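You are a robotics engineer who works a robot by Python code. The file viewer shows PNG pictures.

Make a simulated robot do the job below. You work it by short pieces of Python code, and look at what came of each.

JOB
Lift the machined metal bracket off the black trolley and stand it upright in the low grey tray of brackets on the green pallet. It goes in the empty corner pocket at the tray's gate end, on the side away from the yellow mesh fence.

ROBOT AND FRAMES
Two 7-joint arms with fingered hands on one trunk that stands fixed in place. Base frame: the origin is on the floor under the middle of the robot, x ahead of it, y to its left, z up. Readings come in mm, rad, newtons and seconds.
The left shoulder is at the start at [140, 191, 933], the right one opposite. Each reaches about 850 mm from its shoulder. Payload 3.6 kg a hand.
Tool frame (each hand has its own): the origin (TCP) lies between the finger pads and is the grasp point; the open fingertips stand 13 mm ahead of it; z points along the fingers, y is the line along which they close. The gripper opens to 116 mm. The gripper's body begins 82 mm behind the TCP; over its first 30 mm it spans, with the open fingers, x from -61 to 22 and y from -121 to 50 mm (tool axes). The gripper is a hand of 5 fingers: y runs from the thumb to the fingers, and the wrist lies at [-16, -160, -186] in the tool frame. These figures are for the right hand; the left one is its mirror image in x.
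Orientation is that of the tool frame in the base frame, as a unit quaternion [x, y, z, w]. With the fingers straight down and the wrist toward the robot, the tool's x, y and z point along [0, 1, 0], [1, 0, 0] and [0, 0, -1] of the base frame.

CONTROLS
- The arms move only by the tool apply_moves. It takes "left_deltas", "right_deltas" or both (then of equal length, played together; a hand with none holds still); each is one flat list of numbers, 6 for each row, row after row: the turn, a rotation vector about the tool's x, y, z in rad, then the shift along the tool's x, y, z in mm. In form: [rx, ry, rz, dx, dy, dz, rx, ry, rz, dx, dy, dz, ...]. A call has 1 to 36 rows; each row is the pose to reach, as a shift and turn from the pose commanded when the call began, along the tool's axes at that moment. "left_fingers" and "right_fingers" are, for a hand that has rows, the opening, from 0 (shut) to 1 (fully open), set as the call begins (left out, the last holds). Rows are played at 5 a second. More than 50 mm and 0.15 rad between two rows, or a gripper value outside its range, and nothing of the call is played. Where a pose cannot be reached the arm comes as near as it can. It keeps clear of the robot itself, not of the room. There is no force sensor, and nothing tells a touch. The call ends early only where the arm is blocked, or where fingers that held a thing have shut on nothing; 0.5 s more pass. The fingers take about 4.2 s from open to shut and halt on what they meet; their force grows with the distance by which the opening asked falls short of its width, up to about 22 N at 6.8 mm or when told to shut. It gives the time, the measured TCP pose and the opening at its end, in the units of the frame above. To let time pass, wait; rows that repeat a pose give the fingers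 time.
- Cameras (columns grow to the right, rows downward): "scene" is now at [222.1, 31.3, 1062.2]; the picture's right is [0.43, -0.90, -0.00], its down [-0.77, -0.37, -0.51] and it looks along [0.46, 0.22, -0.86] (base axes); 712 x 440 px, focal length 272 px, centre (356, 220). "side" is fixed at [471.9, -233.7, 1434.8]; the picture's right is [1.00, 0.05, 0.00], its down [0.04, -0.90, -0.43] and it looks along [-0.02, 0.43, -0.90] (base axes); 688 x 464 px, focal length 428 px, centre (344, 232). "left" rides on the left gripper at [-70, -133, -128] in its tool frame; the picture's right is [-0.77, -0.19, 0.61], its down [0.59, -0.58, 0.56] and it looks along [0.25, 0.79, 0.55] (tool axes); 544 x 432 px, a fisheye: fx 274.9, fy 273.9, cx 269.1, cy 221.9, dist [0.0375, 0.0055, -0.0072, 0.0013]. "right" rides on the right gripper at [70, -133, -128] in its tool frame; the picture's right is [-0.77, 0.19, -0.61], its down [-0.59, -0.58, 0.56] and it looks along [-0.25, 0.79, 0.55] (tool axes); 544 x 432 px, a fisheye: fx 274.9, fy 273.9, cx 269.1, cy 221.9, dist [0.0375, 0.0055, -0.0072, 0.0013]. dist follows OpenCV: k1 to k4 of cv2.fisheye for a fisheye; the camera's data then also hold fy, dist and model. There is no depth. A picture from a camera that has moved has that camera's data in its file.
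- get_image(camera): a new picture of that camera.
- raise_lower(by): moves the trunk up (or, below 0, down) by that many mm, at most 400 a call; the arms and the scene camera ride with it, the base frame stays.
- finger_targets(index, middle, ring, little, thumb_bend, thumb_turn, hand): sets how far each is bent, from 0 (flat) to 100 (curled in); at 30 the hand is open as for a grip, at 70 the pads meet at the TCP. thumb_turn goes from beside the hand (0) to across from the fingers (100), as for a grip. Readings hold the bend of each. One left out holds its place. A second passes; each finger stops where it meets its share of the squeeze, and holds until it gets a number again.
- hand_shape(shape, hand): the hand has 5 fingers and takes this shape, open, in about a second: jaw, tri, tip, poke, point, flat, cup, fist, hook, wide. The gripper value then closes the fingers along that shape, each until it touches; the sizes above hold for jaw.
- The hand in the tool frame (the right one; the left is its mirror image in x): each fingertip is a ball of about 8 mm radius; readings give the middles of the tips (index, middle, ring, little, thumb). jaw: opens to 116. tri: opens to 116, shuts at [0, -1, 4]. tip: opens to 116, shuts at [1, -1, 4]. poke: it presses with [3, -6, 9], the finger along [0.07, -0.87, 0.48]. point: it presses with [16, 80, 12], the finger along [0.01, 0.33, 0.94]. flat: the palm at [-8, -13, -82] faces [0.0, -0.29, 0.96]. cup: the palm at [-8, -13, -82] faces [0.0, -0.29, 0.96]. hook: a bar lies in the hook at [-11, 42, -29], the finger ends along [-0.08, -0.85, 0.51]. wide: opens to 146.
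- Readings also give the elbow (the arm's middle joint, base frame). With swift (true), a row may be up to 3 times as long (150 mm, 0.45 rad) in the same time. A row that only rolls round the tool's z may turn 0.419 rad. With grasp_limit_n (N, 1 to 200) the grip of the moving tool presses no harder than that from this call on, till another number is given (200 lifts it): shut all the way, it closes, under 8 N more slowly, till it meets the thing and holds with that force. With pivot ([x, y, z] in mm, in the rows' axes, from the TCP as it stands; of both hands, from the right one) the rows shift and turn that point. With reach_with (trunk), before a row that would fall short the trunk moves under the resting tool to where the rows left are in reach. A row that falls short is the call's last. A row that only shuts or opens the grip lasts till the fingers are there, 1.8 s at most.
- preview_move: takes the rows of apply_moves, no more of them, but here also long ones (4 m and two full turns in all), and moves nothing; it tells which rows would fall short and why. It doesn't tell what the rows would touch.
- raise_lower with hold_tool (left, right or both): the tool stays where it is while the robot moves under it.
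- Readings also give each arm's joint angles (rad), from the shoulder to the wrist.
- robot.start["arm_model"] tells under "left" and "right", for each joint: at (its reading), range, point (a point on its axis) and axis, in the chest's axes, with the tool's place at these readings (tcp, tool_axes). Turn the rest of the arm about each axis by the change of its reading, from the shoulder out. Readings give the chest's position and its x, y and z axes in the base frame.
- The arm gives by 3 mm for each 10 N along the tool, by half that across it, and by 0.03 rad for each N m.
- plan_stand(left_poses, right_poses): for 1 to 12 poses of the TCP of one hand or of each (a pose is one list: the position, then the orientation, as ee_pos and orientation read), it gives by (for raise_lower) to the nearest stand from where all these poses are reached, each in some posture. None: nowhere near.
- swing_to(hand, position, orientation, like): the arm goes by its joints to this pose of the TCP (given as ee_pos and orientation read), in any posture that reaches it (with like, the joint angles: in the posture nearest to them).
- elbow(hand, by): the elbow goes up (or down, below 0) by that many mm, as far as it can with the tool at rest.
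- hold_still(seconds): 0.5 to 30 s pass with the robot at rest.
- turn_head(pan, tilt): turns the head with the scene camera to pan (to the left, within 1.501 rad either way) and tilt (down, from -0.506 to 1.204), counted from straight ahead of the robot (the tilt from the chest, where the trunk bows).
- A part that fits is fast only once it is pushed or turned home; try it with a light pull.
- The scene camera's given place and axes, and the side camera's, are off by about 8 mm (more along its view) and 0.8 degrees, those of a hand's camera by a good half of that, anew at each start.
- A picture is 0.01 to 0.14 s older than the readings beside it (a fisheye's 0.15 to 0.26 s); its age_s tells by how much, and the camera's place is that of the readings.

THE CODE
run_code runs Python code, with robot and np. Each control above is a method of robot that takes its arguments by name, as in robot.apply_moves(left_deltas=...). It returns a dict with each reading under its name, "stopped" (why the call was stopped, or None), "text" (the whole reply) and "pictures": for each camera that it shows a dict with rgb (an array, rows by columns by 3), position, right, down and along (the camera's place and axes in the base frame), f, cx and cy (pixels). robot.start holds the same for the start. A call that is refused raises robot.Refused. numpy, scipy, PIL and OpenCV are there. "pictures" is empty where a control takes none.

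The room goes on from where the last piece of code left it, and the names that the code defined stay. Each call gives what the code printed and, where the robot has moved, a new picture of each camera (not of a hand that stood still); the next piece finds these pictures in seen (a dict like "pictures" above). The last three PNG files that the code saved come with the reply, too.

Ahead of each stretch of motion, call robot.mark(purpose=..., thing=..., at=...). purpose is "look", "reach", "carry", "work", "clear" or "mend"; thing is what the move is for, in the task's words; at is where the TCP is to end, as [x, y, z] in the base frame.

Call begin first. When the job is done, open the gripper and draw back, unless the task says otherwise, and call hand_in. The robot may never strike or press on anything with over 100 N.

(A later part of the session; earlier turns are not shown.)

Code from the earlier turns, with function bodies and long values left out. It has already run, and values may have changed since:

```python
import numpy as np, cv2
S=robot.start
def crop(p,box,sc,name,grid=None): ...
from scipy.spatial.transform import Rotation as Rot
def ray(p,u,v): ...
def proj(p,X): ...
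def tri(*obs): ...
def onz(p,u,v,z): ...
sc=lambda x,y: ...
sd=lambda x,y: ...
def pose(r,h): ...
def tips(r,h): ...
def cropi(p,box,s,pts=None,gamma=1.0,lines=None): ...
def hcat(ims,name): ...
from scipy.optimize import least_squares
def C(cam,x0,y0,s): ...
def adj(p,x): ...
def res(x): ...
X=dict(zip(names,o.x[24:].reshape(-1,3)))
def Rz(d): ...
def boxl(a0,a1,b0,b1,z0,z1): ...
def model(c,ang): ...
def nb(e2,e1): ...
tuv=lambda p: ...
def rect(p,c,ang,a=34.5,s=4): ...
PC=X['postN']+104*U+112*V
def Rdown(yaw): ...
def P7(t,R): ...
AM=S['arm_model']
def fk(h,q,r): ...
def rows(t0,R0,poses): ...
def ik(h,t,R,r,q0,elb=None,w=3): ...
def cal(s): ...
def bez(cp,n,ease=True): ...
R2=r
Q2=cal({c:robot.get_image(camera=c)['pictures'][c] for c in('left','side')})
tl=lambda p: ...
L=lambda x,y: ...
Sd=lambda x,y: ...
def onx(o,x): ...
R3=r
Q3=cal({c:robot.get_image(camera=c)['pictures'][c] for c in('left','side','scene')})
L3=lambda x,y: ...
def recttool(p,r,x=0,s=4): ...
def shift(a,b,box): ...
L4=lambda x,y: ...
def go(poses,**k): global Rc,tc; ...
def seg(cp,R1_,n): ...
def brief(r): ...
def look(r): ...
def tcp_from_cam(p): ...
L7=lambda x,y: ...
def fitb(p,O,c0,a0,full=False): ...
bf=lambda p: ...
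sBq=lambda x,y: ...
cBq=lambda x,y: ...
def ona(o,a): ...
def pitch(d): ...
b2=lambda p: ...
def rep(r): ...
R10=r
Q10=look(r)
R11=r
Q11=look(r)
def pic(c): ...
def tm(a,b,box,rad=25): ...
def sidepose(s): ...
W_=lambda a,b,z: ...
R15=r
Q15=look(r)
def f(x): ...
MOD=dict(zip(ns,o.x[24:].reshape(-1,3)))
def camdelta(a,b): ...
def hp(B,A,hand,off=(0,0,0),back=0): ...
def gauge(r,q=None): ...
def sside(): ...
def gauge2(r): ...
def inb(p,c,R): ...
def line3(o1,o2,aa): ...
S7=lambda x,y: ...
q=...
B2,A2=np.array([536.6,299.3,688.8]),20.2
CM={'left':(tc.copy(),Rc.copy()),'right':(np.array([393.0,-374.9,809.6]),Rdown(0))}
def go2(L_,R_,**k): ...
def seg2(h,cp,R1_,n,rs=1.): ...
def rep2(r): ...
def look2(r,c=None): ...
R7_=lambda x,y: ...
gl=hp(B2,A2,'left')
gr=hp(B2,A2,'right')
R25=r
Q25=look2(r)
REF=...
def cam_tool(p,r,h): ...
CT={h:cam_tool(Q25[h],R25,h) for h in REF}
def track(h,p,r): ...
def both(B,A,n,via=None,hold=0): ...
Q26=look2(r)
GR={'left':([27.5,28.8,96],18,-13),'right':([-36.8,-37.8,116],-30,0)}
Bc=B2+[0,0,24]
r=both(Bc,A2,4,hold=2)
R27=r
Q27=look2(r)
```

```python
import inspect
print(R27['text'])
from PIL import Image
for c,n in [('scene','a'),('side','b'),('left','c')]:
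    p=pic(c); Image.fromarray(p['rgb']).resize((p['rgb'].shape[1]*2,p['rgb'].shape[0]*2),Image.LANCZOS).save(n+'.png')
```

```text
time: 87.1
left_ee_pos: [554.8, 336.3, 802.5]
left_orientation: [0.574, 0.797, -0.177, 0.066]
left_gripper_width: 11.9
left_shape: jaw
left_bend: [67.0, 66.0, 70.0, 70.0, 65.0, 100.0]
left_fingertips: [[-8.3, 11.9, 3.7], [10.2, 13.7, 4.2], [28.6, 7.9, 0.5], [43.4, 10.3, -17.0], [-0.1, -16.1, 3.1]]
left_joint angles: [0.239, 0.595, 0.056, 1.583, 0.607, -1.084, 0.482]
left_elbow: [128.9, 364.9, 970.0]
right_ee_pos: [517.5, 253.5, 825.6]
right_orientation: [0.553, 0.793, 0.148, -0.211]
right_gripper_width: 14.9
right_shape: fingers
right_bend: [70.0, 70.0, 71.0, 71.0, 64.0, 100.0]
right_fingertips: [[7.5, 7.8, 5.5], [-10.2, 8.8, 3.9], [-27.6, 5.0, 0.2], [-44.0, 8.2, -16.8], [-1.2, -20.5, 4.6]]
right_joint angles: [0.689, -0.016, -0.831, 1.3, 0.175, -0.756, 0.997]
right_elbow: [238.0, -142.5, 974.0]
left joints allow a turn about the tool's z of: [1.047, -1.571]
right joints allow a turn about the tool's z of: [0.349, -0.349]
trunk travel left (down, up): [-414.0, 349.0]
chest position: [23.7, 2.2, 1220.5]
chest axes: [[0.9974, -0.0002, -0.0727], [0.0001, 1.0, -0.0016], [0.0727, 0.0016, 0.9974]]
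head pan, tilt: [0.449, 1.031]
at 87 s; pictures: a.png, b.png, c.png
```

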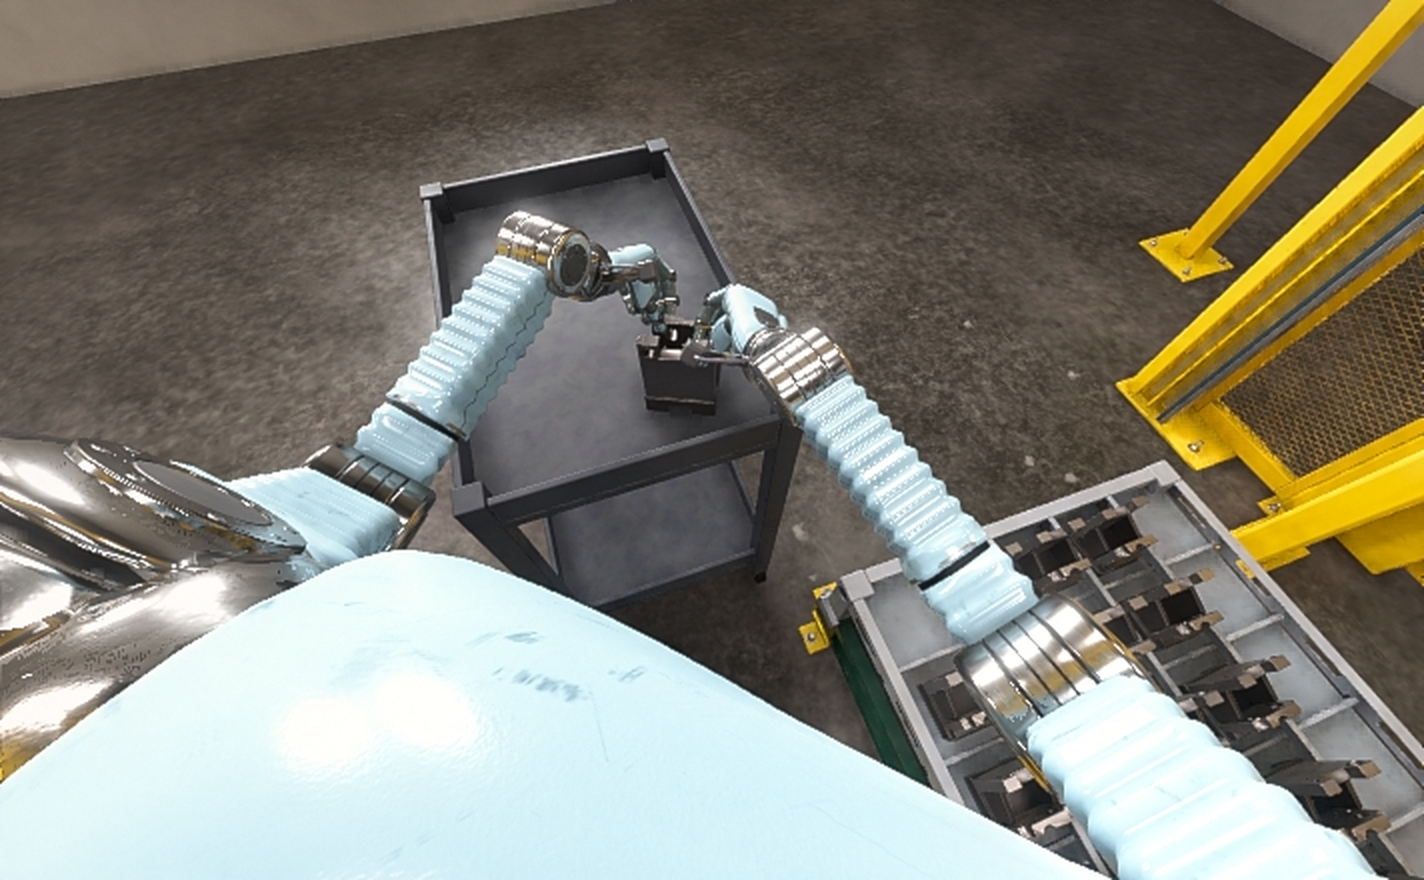

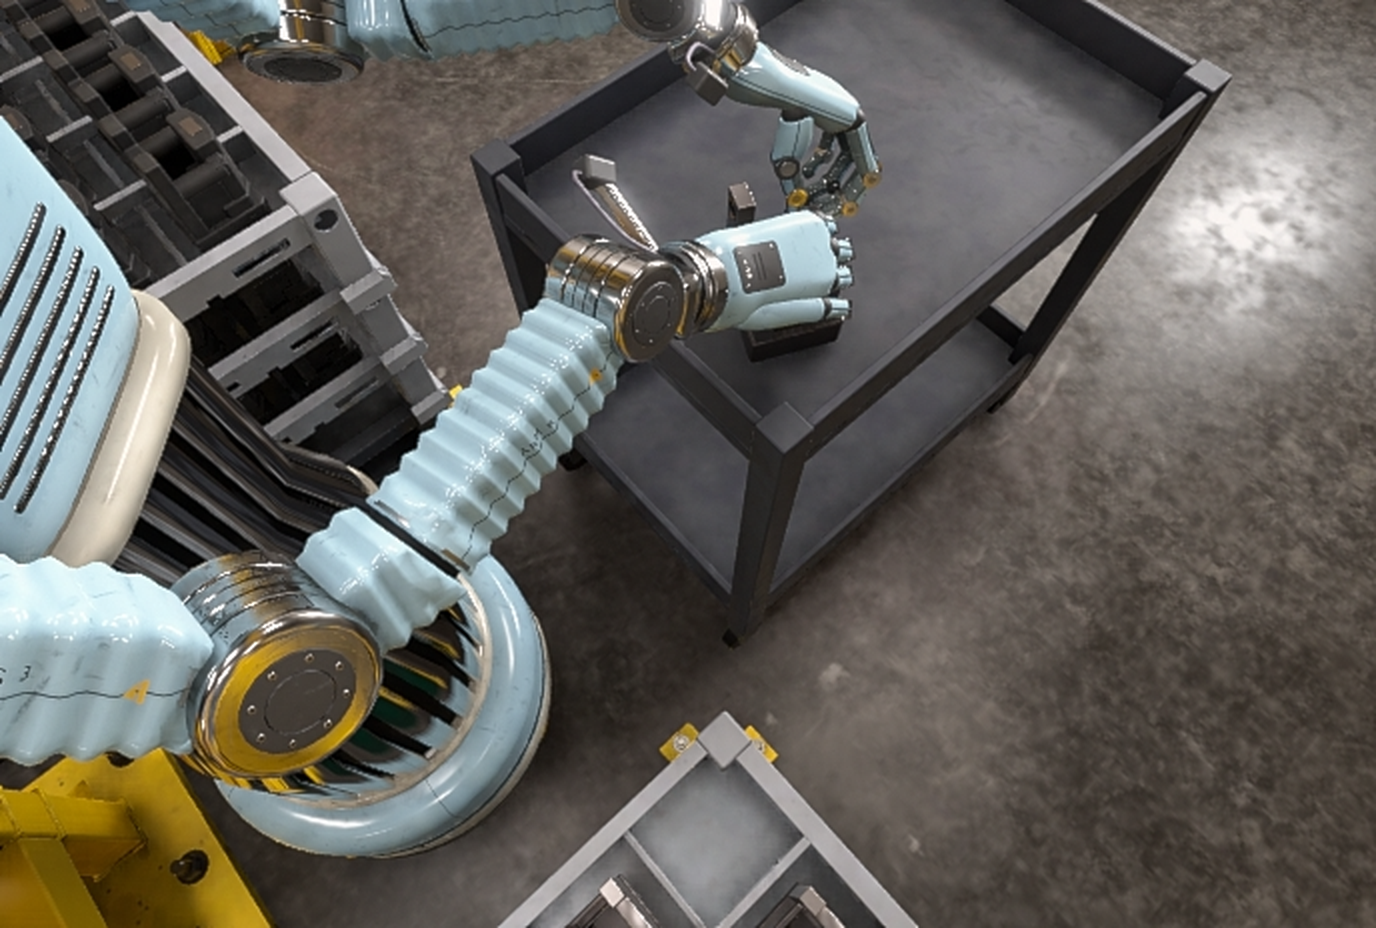

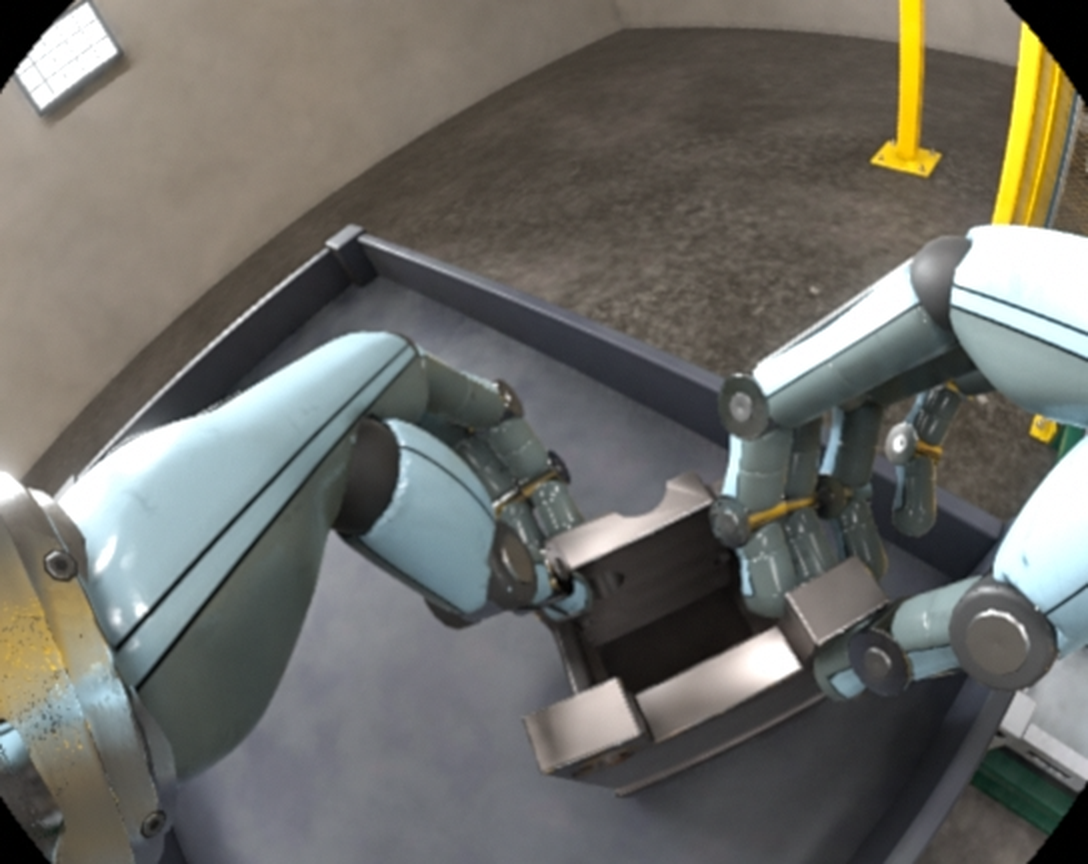

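```python
import re
ks=[k for k,v in globals().items() if isinstance(v,dict) and 'left_ee_pos' in v and 'time' in v]
ks.sort(key=lambda k:globals()[k]['time'])
last=None
for k in ks:
    r_=globals()[k]
    if r_['time']==last: continue
    last=r_['time']
    t_,M_=pose(r_,'left')
    yaw=np.degrees(np.arctan2(M_[1,1],M_[0,1]));pit=np.degrees(np.arcsin(M_[2,1]))
    print(k,r_['time'],t_,'yaw %.0f pit %.1f'%(yaw,pit),r_['left_shape'],r_['left_gripper_width'],r_['left_bend'],[(p[1],p[2]) for p in r_['left_fingertips']])
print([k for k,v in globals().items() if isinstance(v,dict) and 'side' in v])
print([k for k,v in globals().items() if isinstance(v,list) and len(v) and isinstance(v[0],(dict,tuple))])
```

```text
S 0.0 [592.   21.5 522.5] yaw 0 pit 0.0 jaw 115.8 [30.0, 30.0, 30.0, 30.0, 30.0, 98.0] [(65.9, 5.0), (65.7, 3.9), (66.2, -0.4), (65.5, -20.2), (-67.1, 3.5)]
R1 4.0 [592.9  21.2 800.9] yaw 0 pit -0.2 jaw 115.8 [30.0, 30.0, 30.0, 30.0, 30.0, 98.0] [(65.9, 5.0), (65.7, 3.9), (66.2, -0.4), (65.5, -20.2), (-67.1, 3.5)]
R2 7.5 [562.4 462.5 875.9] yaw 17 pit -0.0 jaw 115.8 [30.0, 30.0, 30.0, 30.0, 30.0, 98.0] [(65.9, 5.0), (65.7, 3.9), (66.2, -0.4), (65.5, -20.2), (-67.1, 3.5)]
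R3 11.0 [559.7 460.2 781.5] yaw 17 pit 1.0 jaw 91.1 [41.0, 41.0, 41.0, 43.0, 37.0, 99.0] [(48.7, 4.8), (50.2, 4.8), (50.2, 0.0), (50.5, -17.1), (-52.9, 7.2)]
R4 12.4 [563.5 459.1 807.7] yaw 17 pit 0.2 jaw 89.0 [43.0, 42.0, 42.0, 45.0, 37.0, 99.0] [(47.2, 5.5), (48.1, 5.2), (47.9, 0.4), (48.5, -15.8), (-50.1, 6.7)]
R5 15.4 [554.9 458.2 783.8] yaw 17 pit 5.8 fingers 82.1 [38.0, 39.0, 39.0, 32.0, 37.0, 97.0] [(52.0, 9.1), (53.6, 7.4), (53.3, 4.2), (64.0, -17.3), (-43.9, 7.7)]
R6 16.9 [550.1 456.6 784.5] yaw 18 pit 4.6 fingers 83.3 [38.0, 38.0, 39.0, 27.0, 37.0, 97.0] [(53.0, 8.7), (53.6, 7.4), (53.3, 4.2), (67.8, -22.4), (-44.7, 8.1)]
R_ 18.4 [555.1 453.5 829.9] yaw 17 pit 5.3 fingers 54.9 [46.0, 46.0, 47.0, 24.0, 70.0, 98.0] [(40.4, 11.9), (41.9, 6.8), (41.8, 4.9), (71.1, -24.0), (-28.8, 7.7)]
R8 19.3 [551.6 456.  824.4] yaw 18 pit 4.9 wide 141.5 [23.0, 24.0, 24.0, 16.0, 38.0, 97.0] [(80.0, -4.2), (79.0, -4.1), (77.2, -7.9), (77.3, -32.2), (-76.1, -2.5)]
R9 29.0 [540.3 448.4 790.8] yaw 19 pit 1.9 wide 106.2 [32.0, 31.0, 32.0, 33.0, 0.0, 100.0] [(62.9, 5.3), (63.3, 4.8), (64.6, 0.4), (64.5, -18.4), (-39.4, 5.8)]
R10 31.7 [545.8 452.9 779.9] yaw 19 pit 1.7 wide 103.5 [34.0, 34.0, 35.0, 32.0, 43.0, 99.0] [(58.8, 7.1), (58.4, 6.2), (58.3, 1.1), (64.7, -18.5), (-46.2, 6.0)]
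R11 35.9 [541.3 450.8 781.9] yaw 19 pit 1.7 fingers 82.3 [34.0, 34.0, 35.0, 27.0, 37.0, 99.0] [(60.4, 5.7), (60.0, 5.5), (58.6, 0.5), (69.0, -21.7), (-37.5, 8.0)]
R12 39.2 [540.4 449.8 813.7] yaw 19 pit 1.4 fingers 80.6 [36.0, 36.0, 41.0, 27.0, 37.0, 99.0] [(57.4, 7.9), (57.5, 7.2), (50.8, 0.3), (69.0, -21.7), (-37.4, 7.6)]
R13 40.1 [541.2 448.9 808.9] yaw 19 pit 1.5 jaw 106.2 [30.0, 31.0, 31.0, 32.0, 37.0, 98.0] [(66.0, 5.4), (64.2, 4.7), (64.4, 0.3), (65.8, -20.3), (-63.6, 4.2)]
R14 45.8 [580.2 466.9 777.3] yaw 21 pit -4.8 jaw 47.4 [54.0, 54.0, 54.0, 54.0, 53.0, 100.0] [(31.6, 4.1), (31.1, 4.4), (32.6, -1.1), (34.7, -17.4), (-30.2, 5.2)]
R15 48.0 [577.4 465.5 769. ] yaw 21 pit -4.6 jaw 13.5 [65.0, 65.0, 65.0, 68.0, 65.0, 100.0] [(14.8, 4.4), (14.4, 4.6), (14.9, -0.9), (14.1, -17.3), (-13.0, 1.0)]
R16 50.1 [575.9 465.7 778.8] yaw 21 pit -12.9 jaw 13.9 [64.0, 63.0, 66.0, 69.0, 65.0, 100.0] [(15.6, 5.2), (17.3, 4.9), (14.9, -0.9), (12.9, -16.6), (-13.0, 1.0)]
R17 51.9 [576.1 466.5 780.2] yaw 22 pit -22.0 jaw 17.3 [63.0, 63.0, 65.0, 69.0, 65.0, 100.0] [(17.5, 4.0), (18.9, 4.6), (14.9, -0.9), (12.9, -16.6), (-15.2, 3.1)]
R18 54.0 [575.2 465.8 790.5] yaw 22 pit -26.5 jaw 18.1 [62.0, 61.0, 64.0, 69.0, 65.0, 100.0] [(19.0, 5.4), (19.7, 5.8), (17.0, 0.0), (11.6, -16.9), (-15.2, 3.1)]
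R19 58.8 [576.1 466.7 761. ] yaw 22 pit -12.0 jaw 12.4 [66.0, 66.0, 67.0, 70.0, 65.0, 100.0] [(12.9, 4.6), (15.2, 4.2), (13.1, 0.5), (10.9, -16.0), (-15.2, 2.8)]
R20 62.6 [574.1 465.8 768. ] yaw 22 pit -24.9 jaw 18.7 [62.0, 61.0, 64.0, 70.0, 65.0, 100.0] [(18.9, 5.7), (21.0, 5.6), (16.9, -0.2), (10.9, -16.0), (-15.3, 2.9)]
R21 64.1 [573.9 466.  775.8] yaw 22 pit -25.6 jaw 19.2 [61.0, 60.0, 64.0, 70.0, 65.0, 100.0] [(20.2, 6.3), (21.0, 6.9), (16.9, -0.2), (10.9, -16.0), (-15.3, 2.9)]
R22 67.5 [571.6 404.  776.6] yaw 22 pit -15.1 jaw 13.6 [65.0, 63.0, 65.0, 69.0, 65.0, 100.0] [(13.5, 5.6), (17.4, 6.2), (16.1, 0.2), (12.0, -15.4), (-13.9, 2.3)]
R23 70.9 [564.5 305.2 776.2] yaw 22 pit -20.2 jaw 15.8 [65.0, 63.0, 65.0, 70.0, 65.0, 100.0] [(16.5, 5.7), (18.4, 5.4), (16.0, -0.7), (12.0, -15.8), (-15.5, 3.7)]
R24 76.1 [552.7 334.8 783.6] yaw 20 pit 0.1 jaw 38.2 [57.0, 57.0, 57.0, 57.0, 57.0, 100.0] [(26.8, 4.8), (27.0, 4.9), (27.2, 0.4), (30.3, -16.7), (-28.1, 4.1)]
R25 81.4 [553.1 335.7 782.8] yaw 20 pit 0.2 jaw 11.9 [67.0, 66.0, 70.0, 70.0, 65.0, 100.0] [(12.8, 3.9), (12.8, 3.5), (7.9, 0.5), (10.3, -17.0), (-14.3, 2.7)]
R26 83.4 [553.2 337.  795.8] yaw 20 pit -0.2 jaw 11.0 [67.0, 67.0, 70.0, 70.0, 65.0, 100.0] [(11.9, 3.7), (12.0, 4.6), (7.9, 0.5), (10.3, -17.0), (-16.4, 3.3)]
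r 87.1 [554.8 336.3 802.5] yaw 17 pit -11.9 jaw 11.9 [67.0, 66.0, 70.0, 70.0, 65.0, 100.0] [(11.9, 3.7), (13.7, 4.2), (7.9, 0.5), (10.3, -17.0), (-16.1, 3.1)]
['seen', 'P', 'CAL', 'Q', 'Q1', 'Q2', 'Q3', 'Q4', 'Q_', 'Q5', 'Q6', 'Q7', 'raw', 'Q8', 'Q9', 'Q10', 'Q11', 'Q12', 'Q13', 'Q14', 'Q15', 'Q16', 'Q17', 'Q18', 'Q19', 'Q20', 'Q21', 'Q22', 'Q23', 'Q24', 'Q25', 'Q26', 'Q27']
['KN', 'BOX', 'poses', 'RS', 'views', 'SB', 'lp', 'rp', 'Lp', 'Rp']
at 87 s; pictures: none, as the robot has not moved
```

```python
hcat([cropi(Q11['left'],(180,130,460,412),3,tips(R11,'left'),.7),cropi(Q10['left'],(180,130,460,412),3,tips(R10,'left'),.7)]).save('a.png')
hcat([cropi(Q3['left'],(180,130,460,412),3,tips(R3,'left'),.7),cropi(Q15['left'],(180,130,460,412),3,tips(R15,'left'),.7)]).save('b.png')
q={k:pic(k) for k in('side','scene','left','right')}
hcat([cropi(q['right'],(0,100,330,432),3,None,.7),cropi(q['left'],(214,100,544,432),3,None,.7)]).save('c.png')
```

```text
Traceback (most recent call last):
  File "code51", line 1, in <module>
    hcat([cropi(Q11['left'],(180,130,460,412),3,tips(R11,'left'),.7),cropi(Q10['left'],(180,130,460,412),3,tips(R10,'left'),.7)]).save('a.png')
    ~~~~^^^^^^^^^^^^^^^^^^^^^^^^^^^^^^^^^^^^^^^^^^^^^^^^^^^^^^^^^^^^^^^^^^^^^^^^^^^^^^^^^^^^^^^^^^^^^^^^^^^^^^^^^^^^^^^^^^^^^^^^^
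TypeError: hcat() missing 1 required positional argument: 'name'
at 87 s; pictures: none, as the robot has not moved
```

```python
hcat([cropi(Q11['left'],(180,130,460,412),3,tips(R11,'left'),.7),cropi(Q10['left'],(180,130,460,412),3,tips(R10,'left'),.7)],'a.png')
hcat([cropi(Q3['left'],(180,130,460,412),3,tips(R3,'left'),.7),cropi(Q15['left'],(180,130,460,412),3,tips(R15,'left'),.7)],'b.png')
q={k:pic(k) for k in('side','scene','left','right')}
hcat([cropi(q['right'],(0,100,330,432),3,None,.7),cropi(q['left'],(214,100,544,432),3,None,.7)],'c.png')
```

```text
at 87 s; pictures: a.png, b.png, c.png
```

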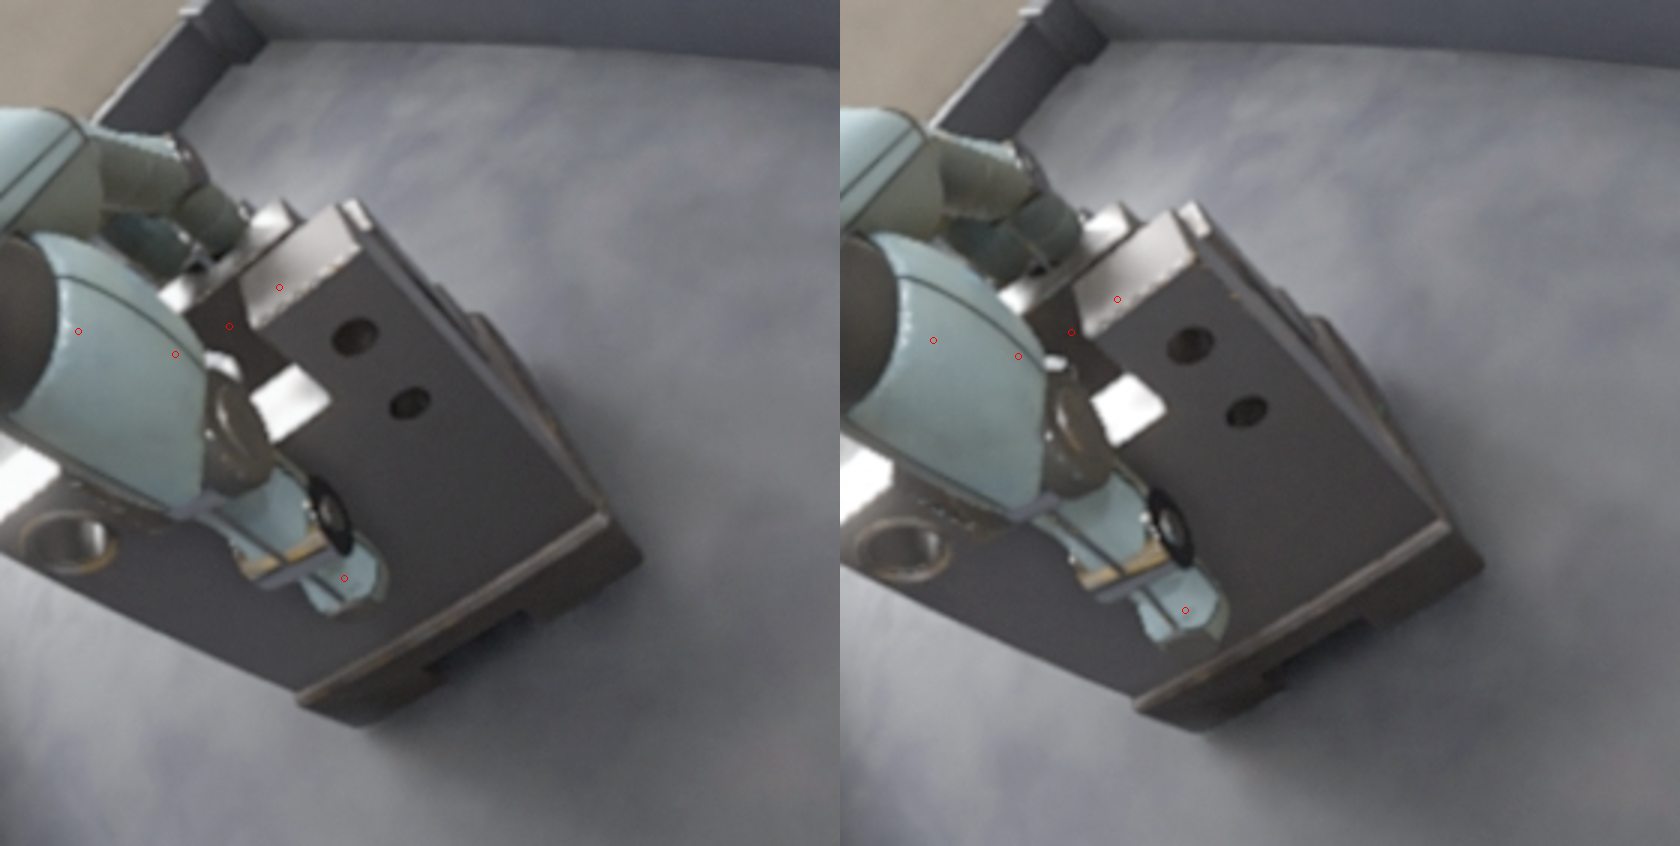

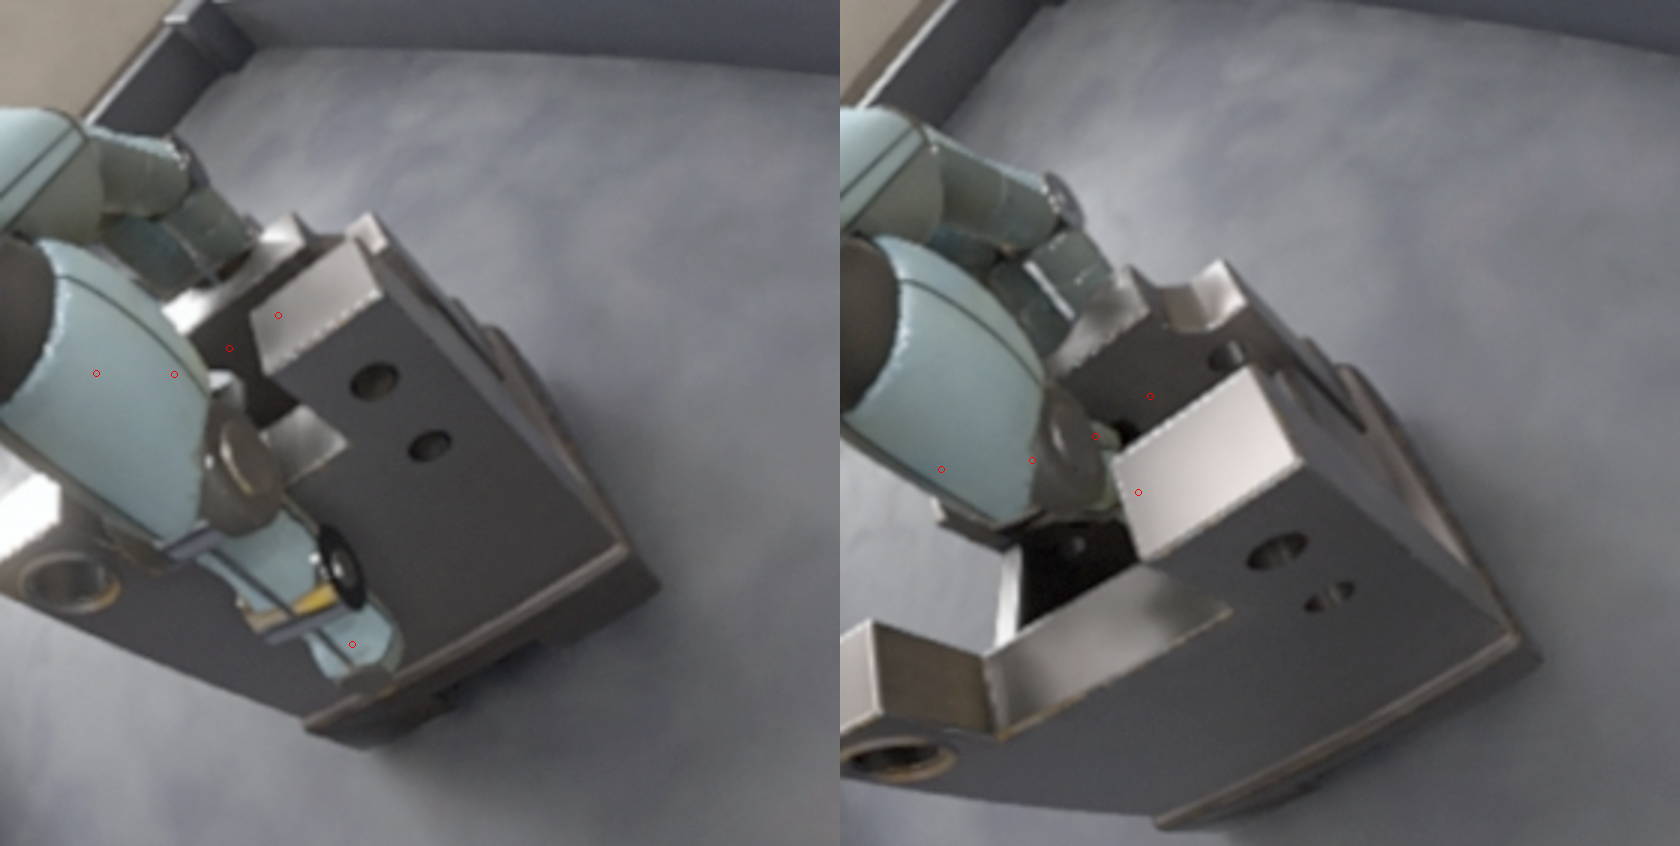

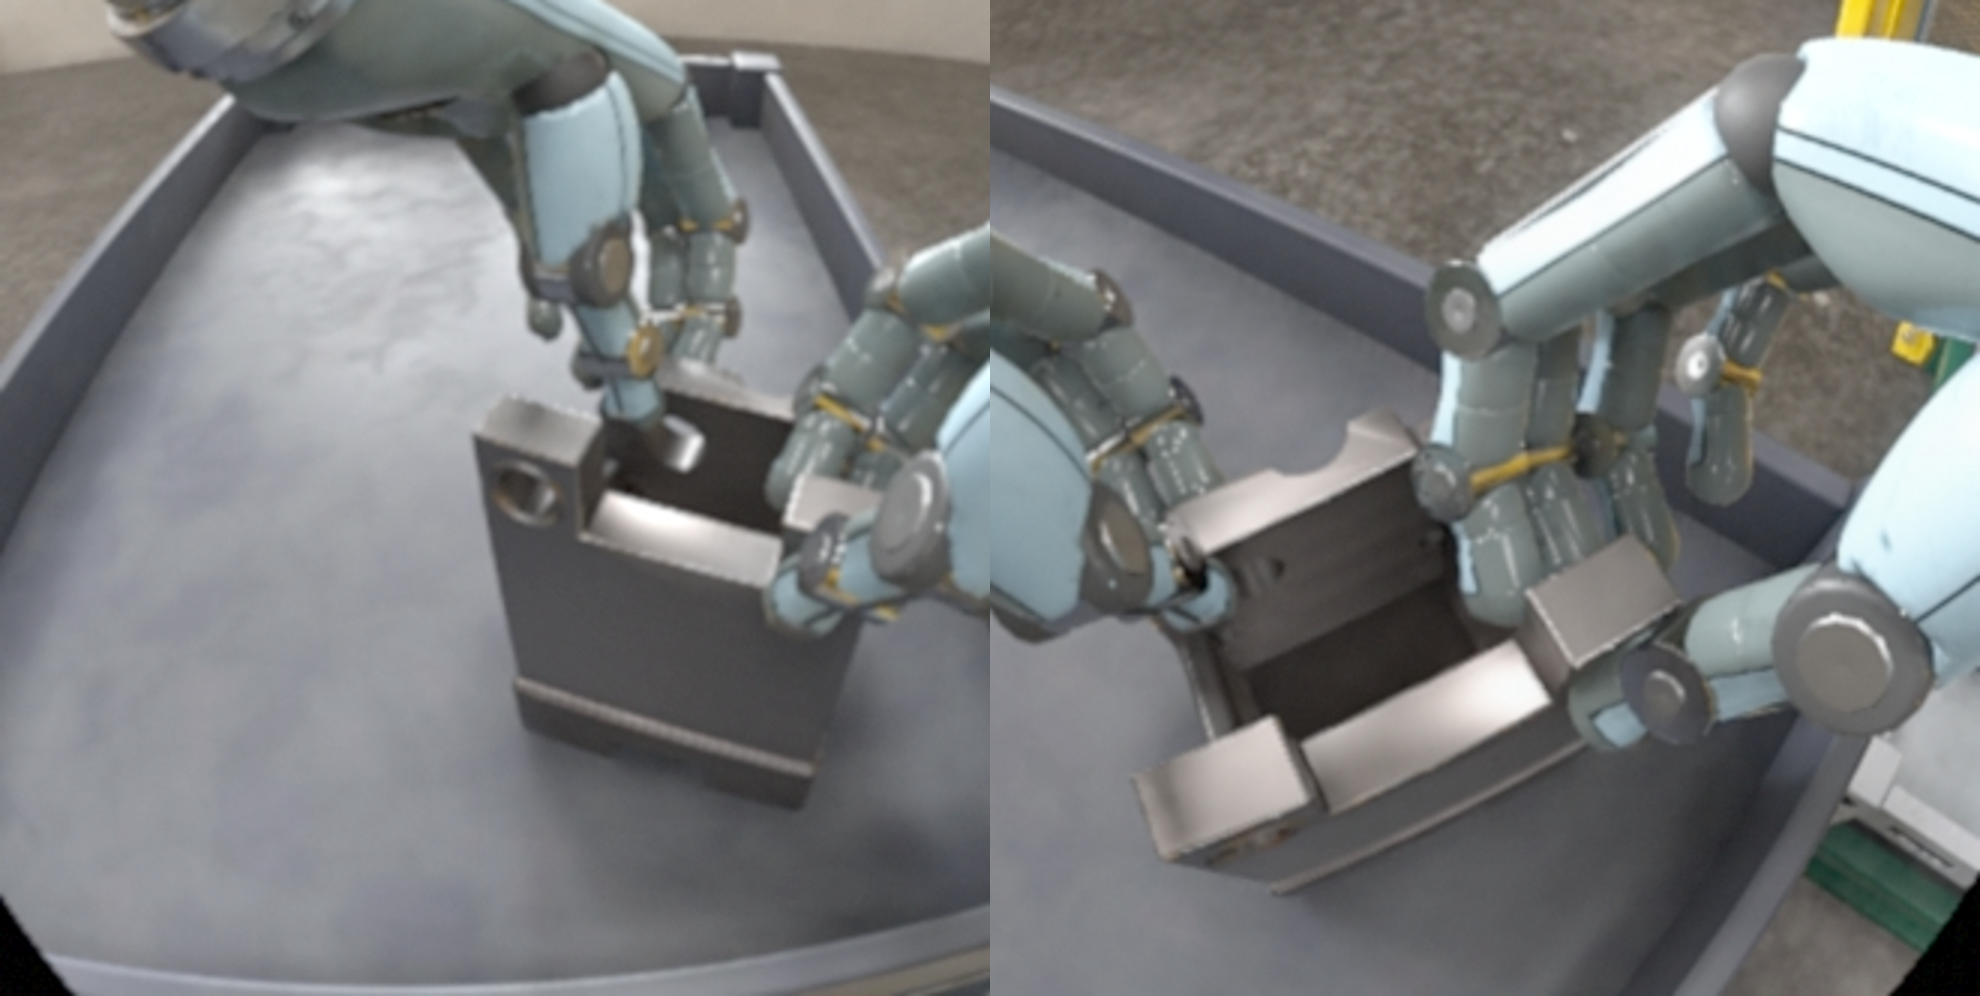

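```python
import cv2
from PIL import ImageDraw
def rect(p,r,h,x=0,yr=(-110,100),zr=(-130,30),s=4):
    t_,M_=pose(r,h);Y,Z=np.meshgrid(np.arange(yr[0],yr[1],1/s),np.arange(zr[0],zr[1],1/s))
    Pw=t_+np.stack([np.full(Y.size,x),Y.ravel(),Z.ravel()],1)@M_.T
    uv=proj(p,Pw).astype(np.float32).reshape(*Y.shape,2)
    im=cv2.remap(p['rgb'],uv[...,0],uv[...,1],cv2.INTER_CUBIC);im=(255*(im/255.)**.7).astype(np.uint8)
    I=Image.fromarray(im);d=ImageDraw.Draw(I)
    for y in range(-100,yr[1],20):
        for z in range(-120,zr[1],20):
            u,v=(y-yr[0])*s,(z-zr[0])*s;d.line([u-3,v,u+3,v],fill='red');d.line([u,v-3,u,v+3],fill='red')
        d.text(((y-yr[0])*s,2),str(y),fill='yellow')
    for z in range(-120,zr[1],20): d.text((2,(z-zr[0])*s),str(z),fill='yellow')
    return I
hcat([rect(q['left'],R27,'right',0),rect(q['left'],R27,'right',11)],'a.png')
hcat([rect(q['side'],R27,'left',0),rect(q['right'],R27,'left',0)],'b.png')
hcat([rect(Q11['side'],R11,'left',0),rect(Q2['side'],R2,'left',0)],'c.png')
```

```text
at 87 s; pictures: a.png, b.png, c.png
```

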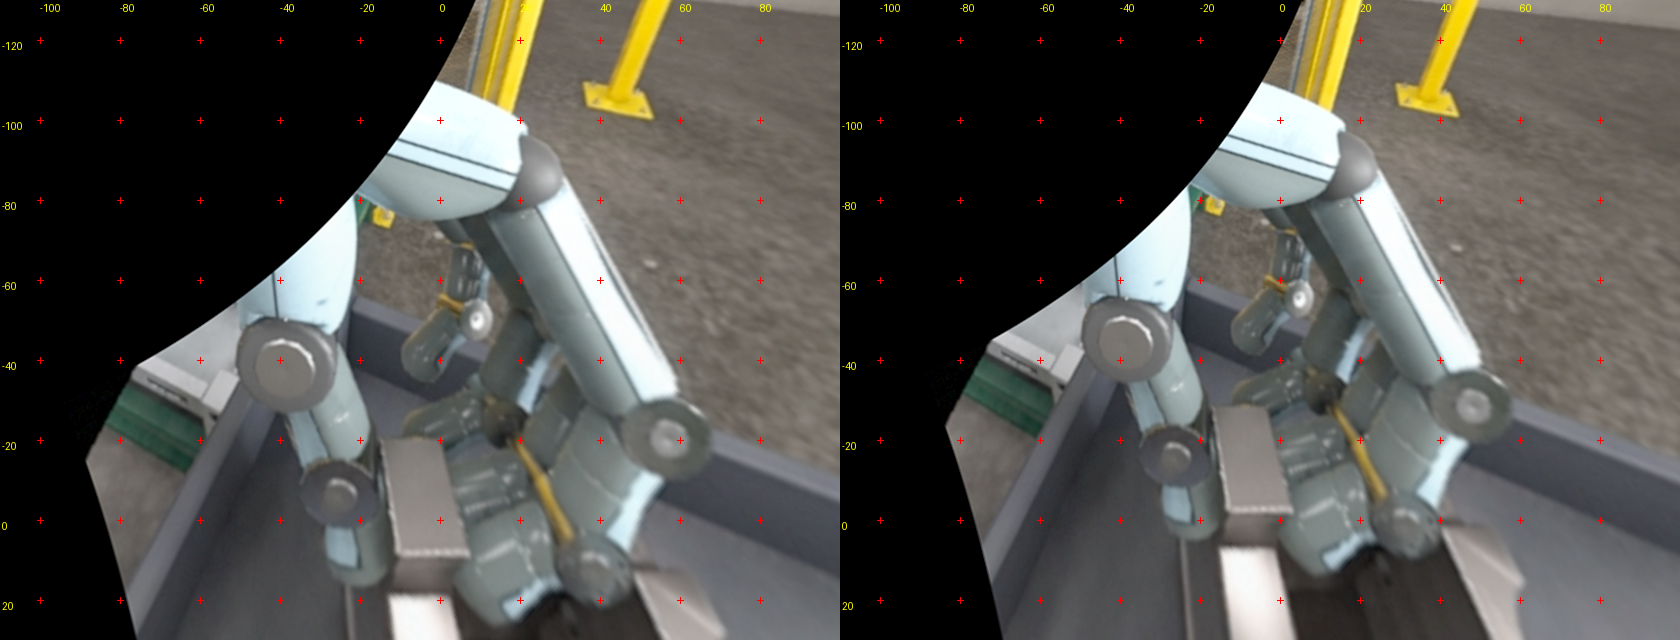

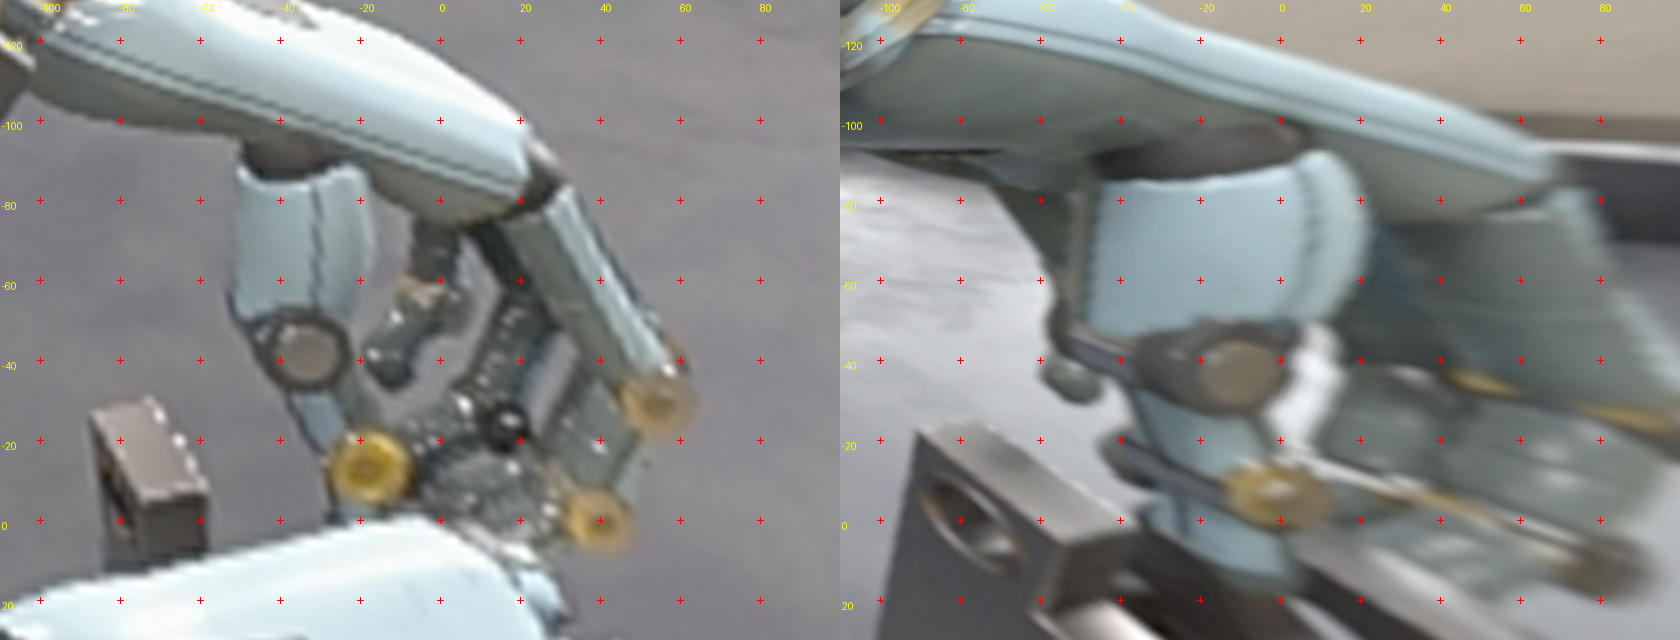

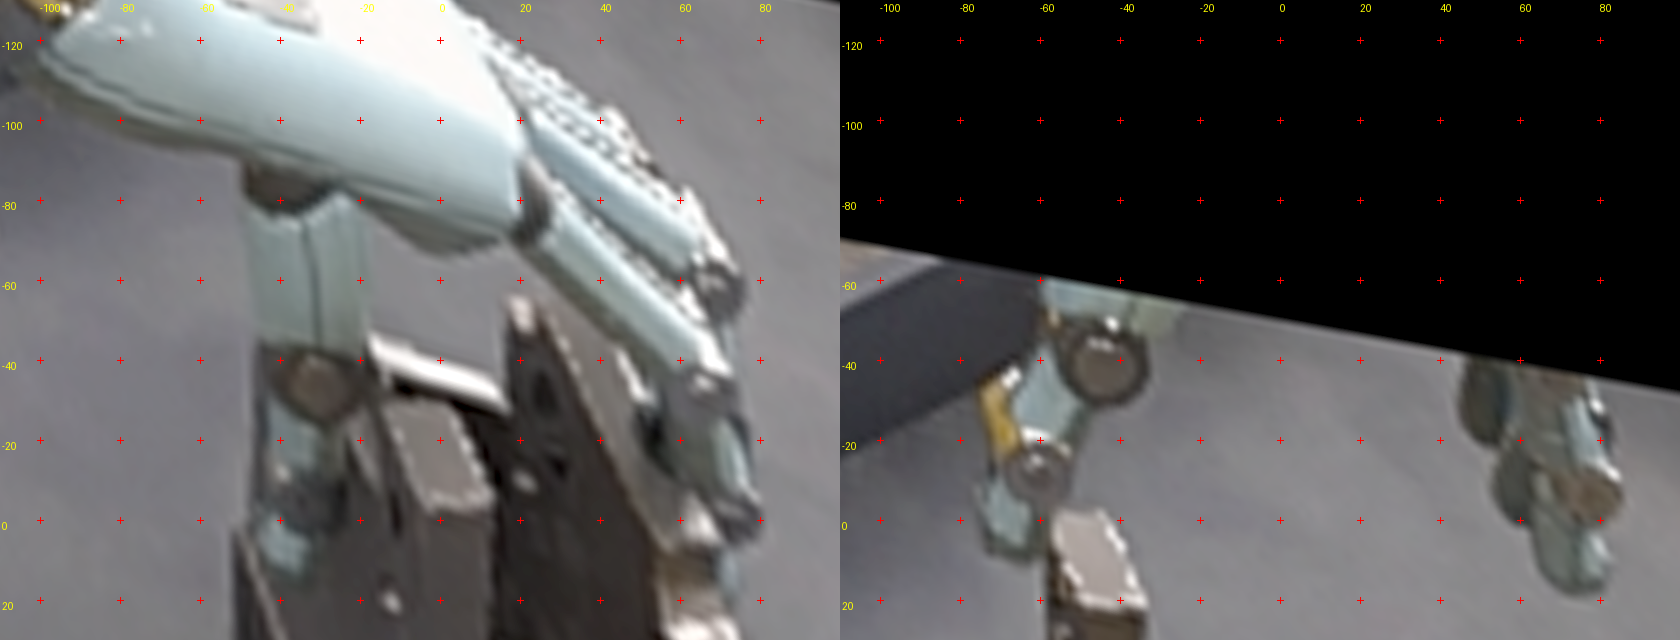

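```python
np.set_printoptions(precision=2,suppress=True,linewidth=200)
print(np.array(AM['left']['range']).T,np.array(AM['right']['range']).T)
print(S['chest position'],S['chest axes']); print({k:np.round(v).tolist() for k,v in X.items()})
GRold=dict(GR)
def chk(B,A,r,tag,qs=None):
    out={}
    for h in('left','right'):
        t_,M_=hp(B,A,h);q0=np.array(R27[h+'_joint angles']) if qs is None else qs[h]
        for w in(10,3,.5):
            q0,e,pts=ik(h,t_,M_,r,q0,w=w)
        out[h]=q0
        print(tag,h,'err %.1f'%e,q0,'elb',pts[3].round(),'wr',pts[5].round(),'front d',(456-pts[[3,5],:2]@[.71,.704]).round())
    c=[hp(B,A,h)[0]+hp(B,A,h)[1]@[s*70,-133,-128] for h,s in(('left',-1),('right',1))];print('   cam dist',np.linalg.norm(c[0]-c[1]).round())
    return out
for rl,rr in((62,10),(50,22)):
    GR={'left':([-20,24,84],rl,3),'right':([-20,-10,91],-rr,3)}
    print(rl,rr)
    qs=chk(B2,21,R27,'pick')
    qs=chk([545,100,790],3,R27,'mid',qs)
    qs=chk([545,-110,790],-15,R27,'via',qs)
    qs=chk([545,-110,510],-15,S,'via low',qs)
    qs=chk(PC,-35,S,'place',qs)
    print(robot.plan_stand(left_poses=[P7(*hp(PC,-35,'left'))],right_poses=[P7(*hp(PC,-35,'right'))])['text'])
GR=GRold
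```

```text
[[-1.15 -0.4  -2.57  0.03 -2.86 -2.01 -3.  ]
 [ 2.97  2.57  2.57  2.51  2.86  2.01  3.  ]] [[-1.15 -0.4  -2.57  0.03 -2.86 -2.01 -3.  ]
 [ 2.97  2.57  2.57  2.51  2.86  2.01  3.  ]]
[108.0, -0.6, 940.7] [[0.9322, 0.0001, -0.3619], [0.0, 1.0, 0.0002], [0.3619, -0.0002, 0.9322]]
{'postN': [502.0, -43.0, 298.0], 'postE': [538.0, -78.0, 298.0], 'postS': [504.0, -113.0, 297.0], 'postW': [469.0, -79.0, 298.0], 'boltW': [444.0, -48.0, 5.0], 'boltE': [565.0, -47.0, 6.0], 'plW1': [453.0, -15.0, 2.0], 'plW2': [409.0, -59.0, 1.0], 'plE1': [552.0, -15.0, 7.0], 'plE2': [598.0, -58.0, -1.0], 'spot0': [587.0, -3.0, 0.0], 'spot1': [805.0, -176.0, 0.0], 'spot2': [1169.0, -438.0, 0.0], 'spot3': [1164.0, -549.0, 0.0], 'div1': [388.0, -194.0, 270.0], 'div2': [608.0, -189.0, 296.0], 'div3': [712.0, -295.0, 296.0], 'div4': [817.0, -399.0, 296.0], 'earW': [385.0, -256.0, 402.0], 'earW2': [438.0, -308.0, 402.0], 'earE': [600.0, -252.0, 402.0], 'earE2': [653.0, -302.0, 402.0], 'farpost': [1066.0, -605.0, 298.0], 'fencefoot': [1539.0, -619.0, 22.0], 'e1of': [510.0, 497.0, 833.0], 'e1if': [525.0, 505.0, 833.0], 'e1in': [534.0, 477.0, 833.0], 'e1on': [518.0, 472.0, 833.0], 'e2on': [539.0, 403.0, 833.0], 'btnl': [537.0, 401.0, 720.0], 'bbnl': [537.0, 401.0, 690.0], 'bbnr': [624.0, 428.0, 688.0], 'btnr': [628.0, 435.0, 717.0], 'btfl': [506.0, 495.0, 723.0], 'p2no': [611.0, 444.0, 806.0], 'trA1': [535.0, 108.0, 747.0], 'trA2': [561.0, 134.0, 747.0], 'trA3': [536.0, 160.0, 747.0], 'trA4': [509.0, 135.0, 747.0], 'trB1': [202.0, 444.0, 747.0], 'trB2': [229.0, 470.0, 747.0], 'trB3': [255.0, 444.0, 747.0], 'trB4': [228.0, 416.0, 747.0]}
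62 10
pick left err 0.0 [ 0.04  0.14  0.56  1.39  1.43 -0.82 -0.3 ] elb [ 58. 252. 911.] wr [292. 407. 842.] front d [238. -38.]
pick right err 0.0 [ 0.8  -0.22 -0.95  0.96 -0.18 -0.81  1.11] elb [240. -71. 998.] wr [380. 178. 952.] front d [336.  61.]
   cam dist 63.0
mid left err 0.0 [ 0.07 -0.02  0.31  1.81  1.01 -1.    0.11] elb [ 71. 195. 906.] wr [346. 278. 943.] front d [268.  15.]
mid right err 0.0 [ 0.56  0.15 -0.76  1.83 -0.17 -1.38  1.01] elb [ 216. -198.  953.] wr [ 359.   33. 1053.] front d [442. 178.]
   cam dist 63.0
via left err 0.0 [ 0.25 -0.19  0.05  1.59  0.87 -0.98  0.05] elb [122. 131. 921.] wr [411. 121. 943.] front d [277.  79.]
via right err 0.0 [ 0.32  0.43 -0.5   2.1  -0.13 -1.44  1.03] elb [ 152. -300.  945.] wr [ 347. -116. 1053.] front d [559. 291.]
   cam dist 63.0
via low left err 0.0 [ 0.28 -0.2   0.02  1.91  0.83 -1.03  0.09] elb [124. 124. 627.] wr [411. 121. 663.] front d [281.  79.]
via low right err 0.0 [ 0.38  0.44 -0.47  2.38 -0.27 -1.54  1.01] elb [ 171. -304.  642.] wr [ 347. -116.  773.] front d [549. 291.]
   cam dist 63.0
place left err 13.4 [ 0.95 -0.18  1.37  0.19  0.56 -1.   -1.38] elb [299. 126. 670.] wr [442.  67. 425.] front d [155.  95.]
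place right err 0.0 [ 0.17  0.38 -0.59  1.64 -0.79 -1.03  1.78] elb [  96. -291.  637.] wr [ 309. -134.  521.] front d [593. 331.]
   cam dist 63.0
by: None
50 22
pick left err 0.0 [-0.06  0.31  0.28  1.54  1.23 -0.58 -0.02] elb [ 29. 297. 923.] wr [298. 391. 875.] front d [226. -31.]
pick right err 0.0 [ 0.72 -0.17 -0.86  1.02 -0.08 -0.65  1.08] elb [231. -91. 982.] wr [392. 146. 939.] front d [356.  75.]
   cam dist 64.0
mid left err 0.0 [ 0.05  0.15  0.11  1.92  0.8  -0.91  0.33] elb [ 65. 245. 910.] wr [347. 260. 976.] front d [237.  26.]
mid right err 0.0 [ 0.46  0.17 -0.67  1.87 -0.09 -1.2   1.04] elb [ 189. -212.  940.] wr [ 360.   -1. 1040.] front d [471. 201.]
   cam dist 64.0
via left err 0.0 [ 0.26 -0.04 -0.16  1.69  0.67 -0.91  0.28] elb [131. 172. 918.] wr [406. 104. 976.] front d [242.  95.]
via right err 0.0 [ 0.2   0.42 -0.39  2.12 -0.04 -1.23  1.07] elb [ 117. -304.  936.] wr [ 338. -149. 1040.] front d [587. 321.]
   cam dist 64.0
via low left err 0.0 [ 0.3  -0.05 -0.16  2.01  0.59 -0.98  0.3 ] elb [134. 166. 620.] wr [406. 104. 696.] front d [244.  95.]
via low right err 0.0 [ 0.24  0.43 -0.34  2.4  -0.16 -1.29  1.06] elb [ 127. -309.  641.] wr [ 338. -149.  760.] front d [583. 321.]
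   cam dist 64.0
place left err 0.0 [ 0.7  -0.19  0.22  0.6   1.3  -0.81 -1.15] elb [244. 113. 648.] wr [440.  52. 443.] front d [203. 107.]
place right err 0.0 [ 0.03  0.26 -0.37  1.62 -0.92 -0.68  1.86] elb [  51. -262.  637.] wr [ 289. -162.  507.] front d [604. 365.]
   cam dist 64.0
by: None
at 87 s; pictures: scene, side
```

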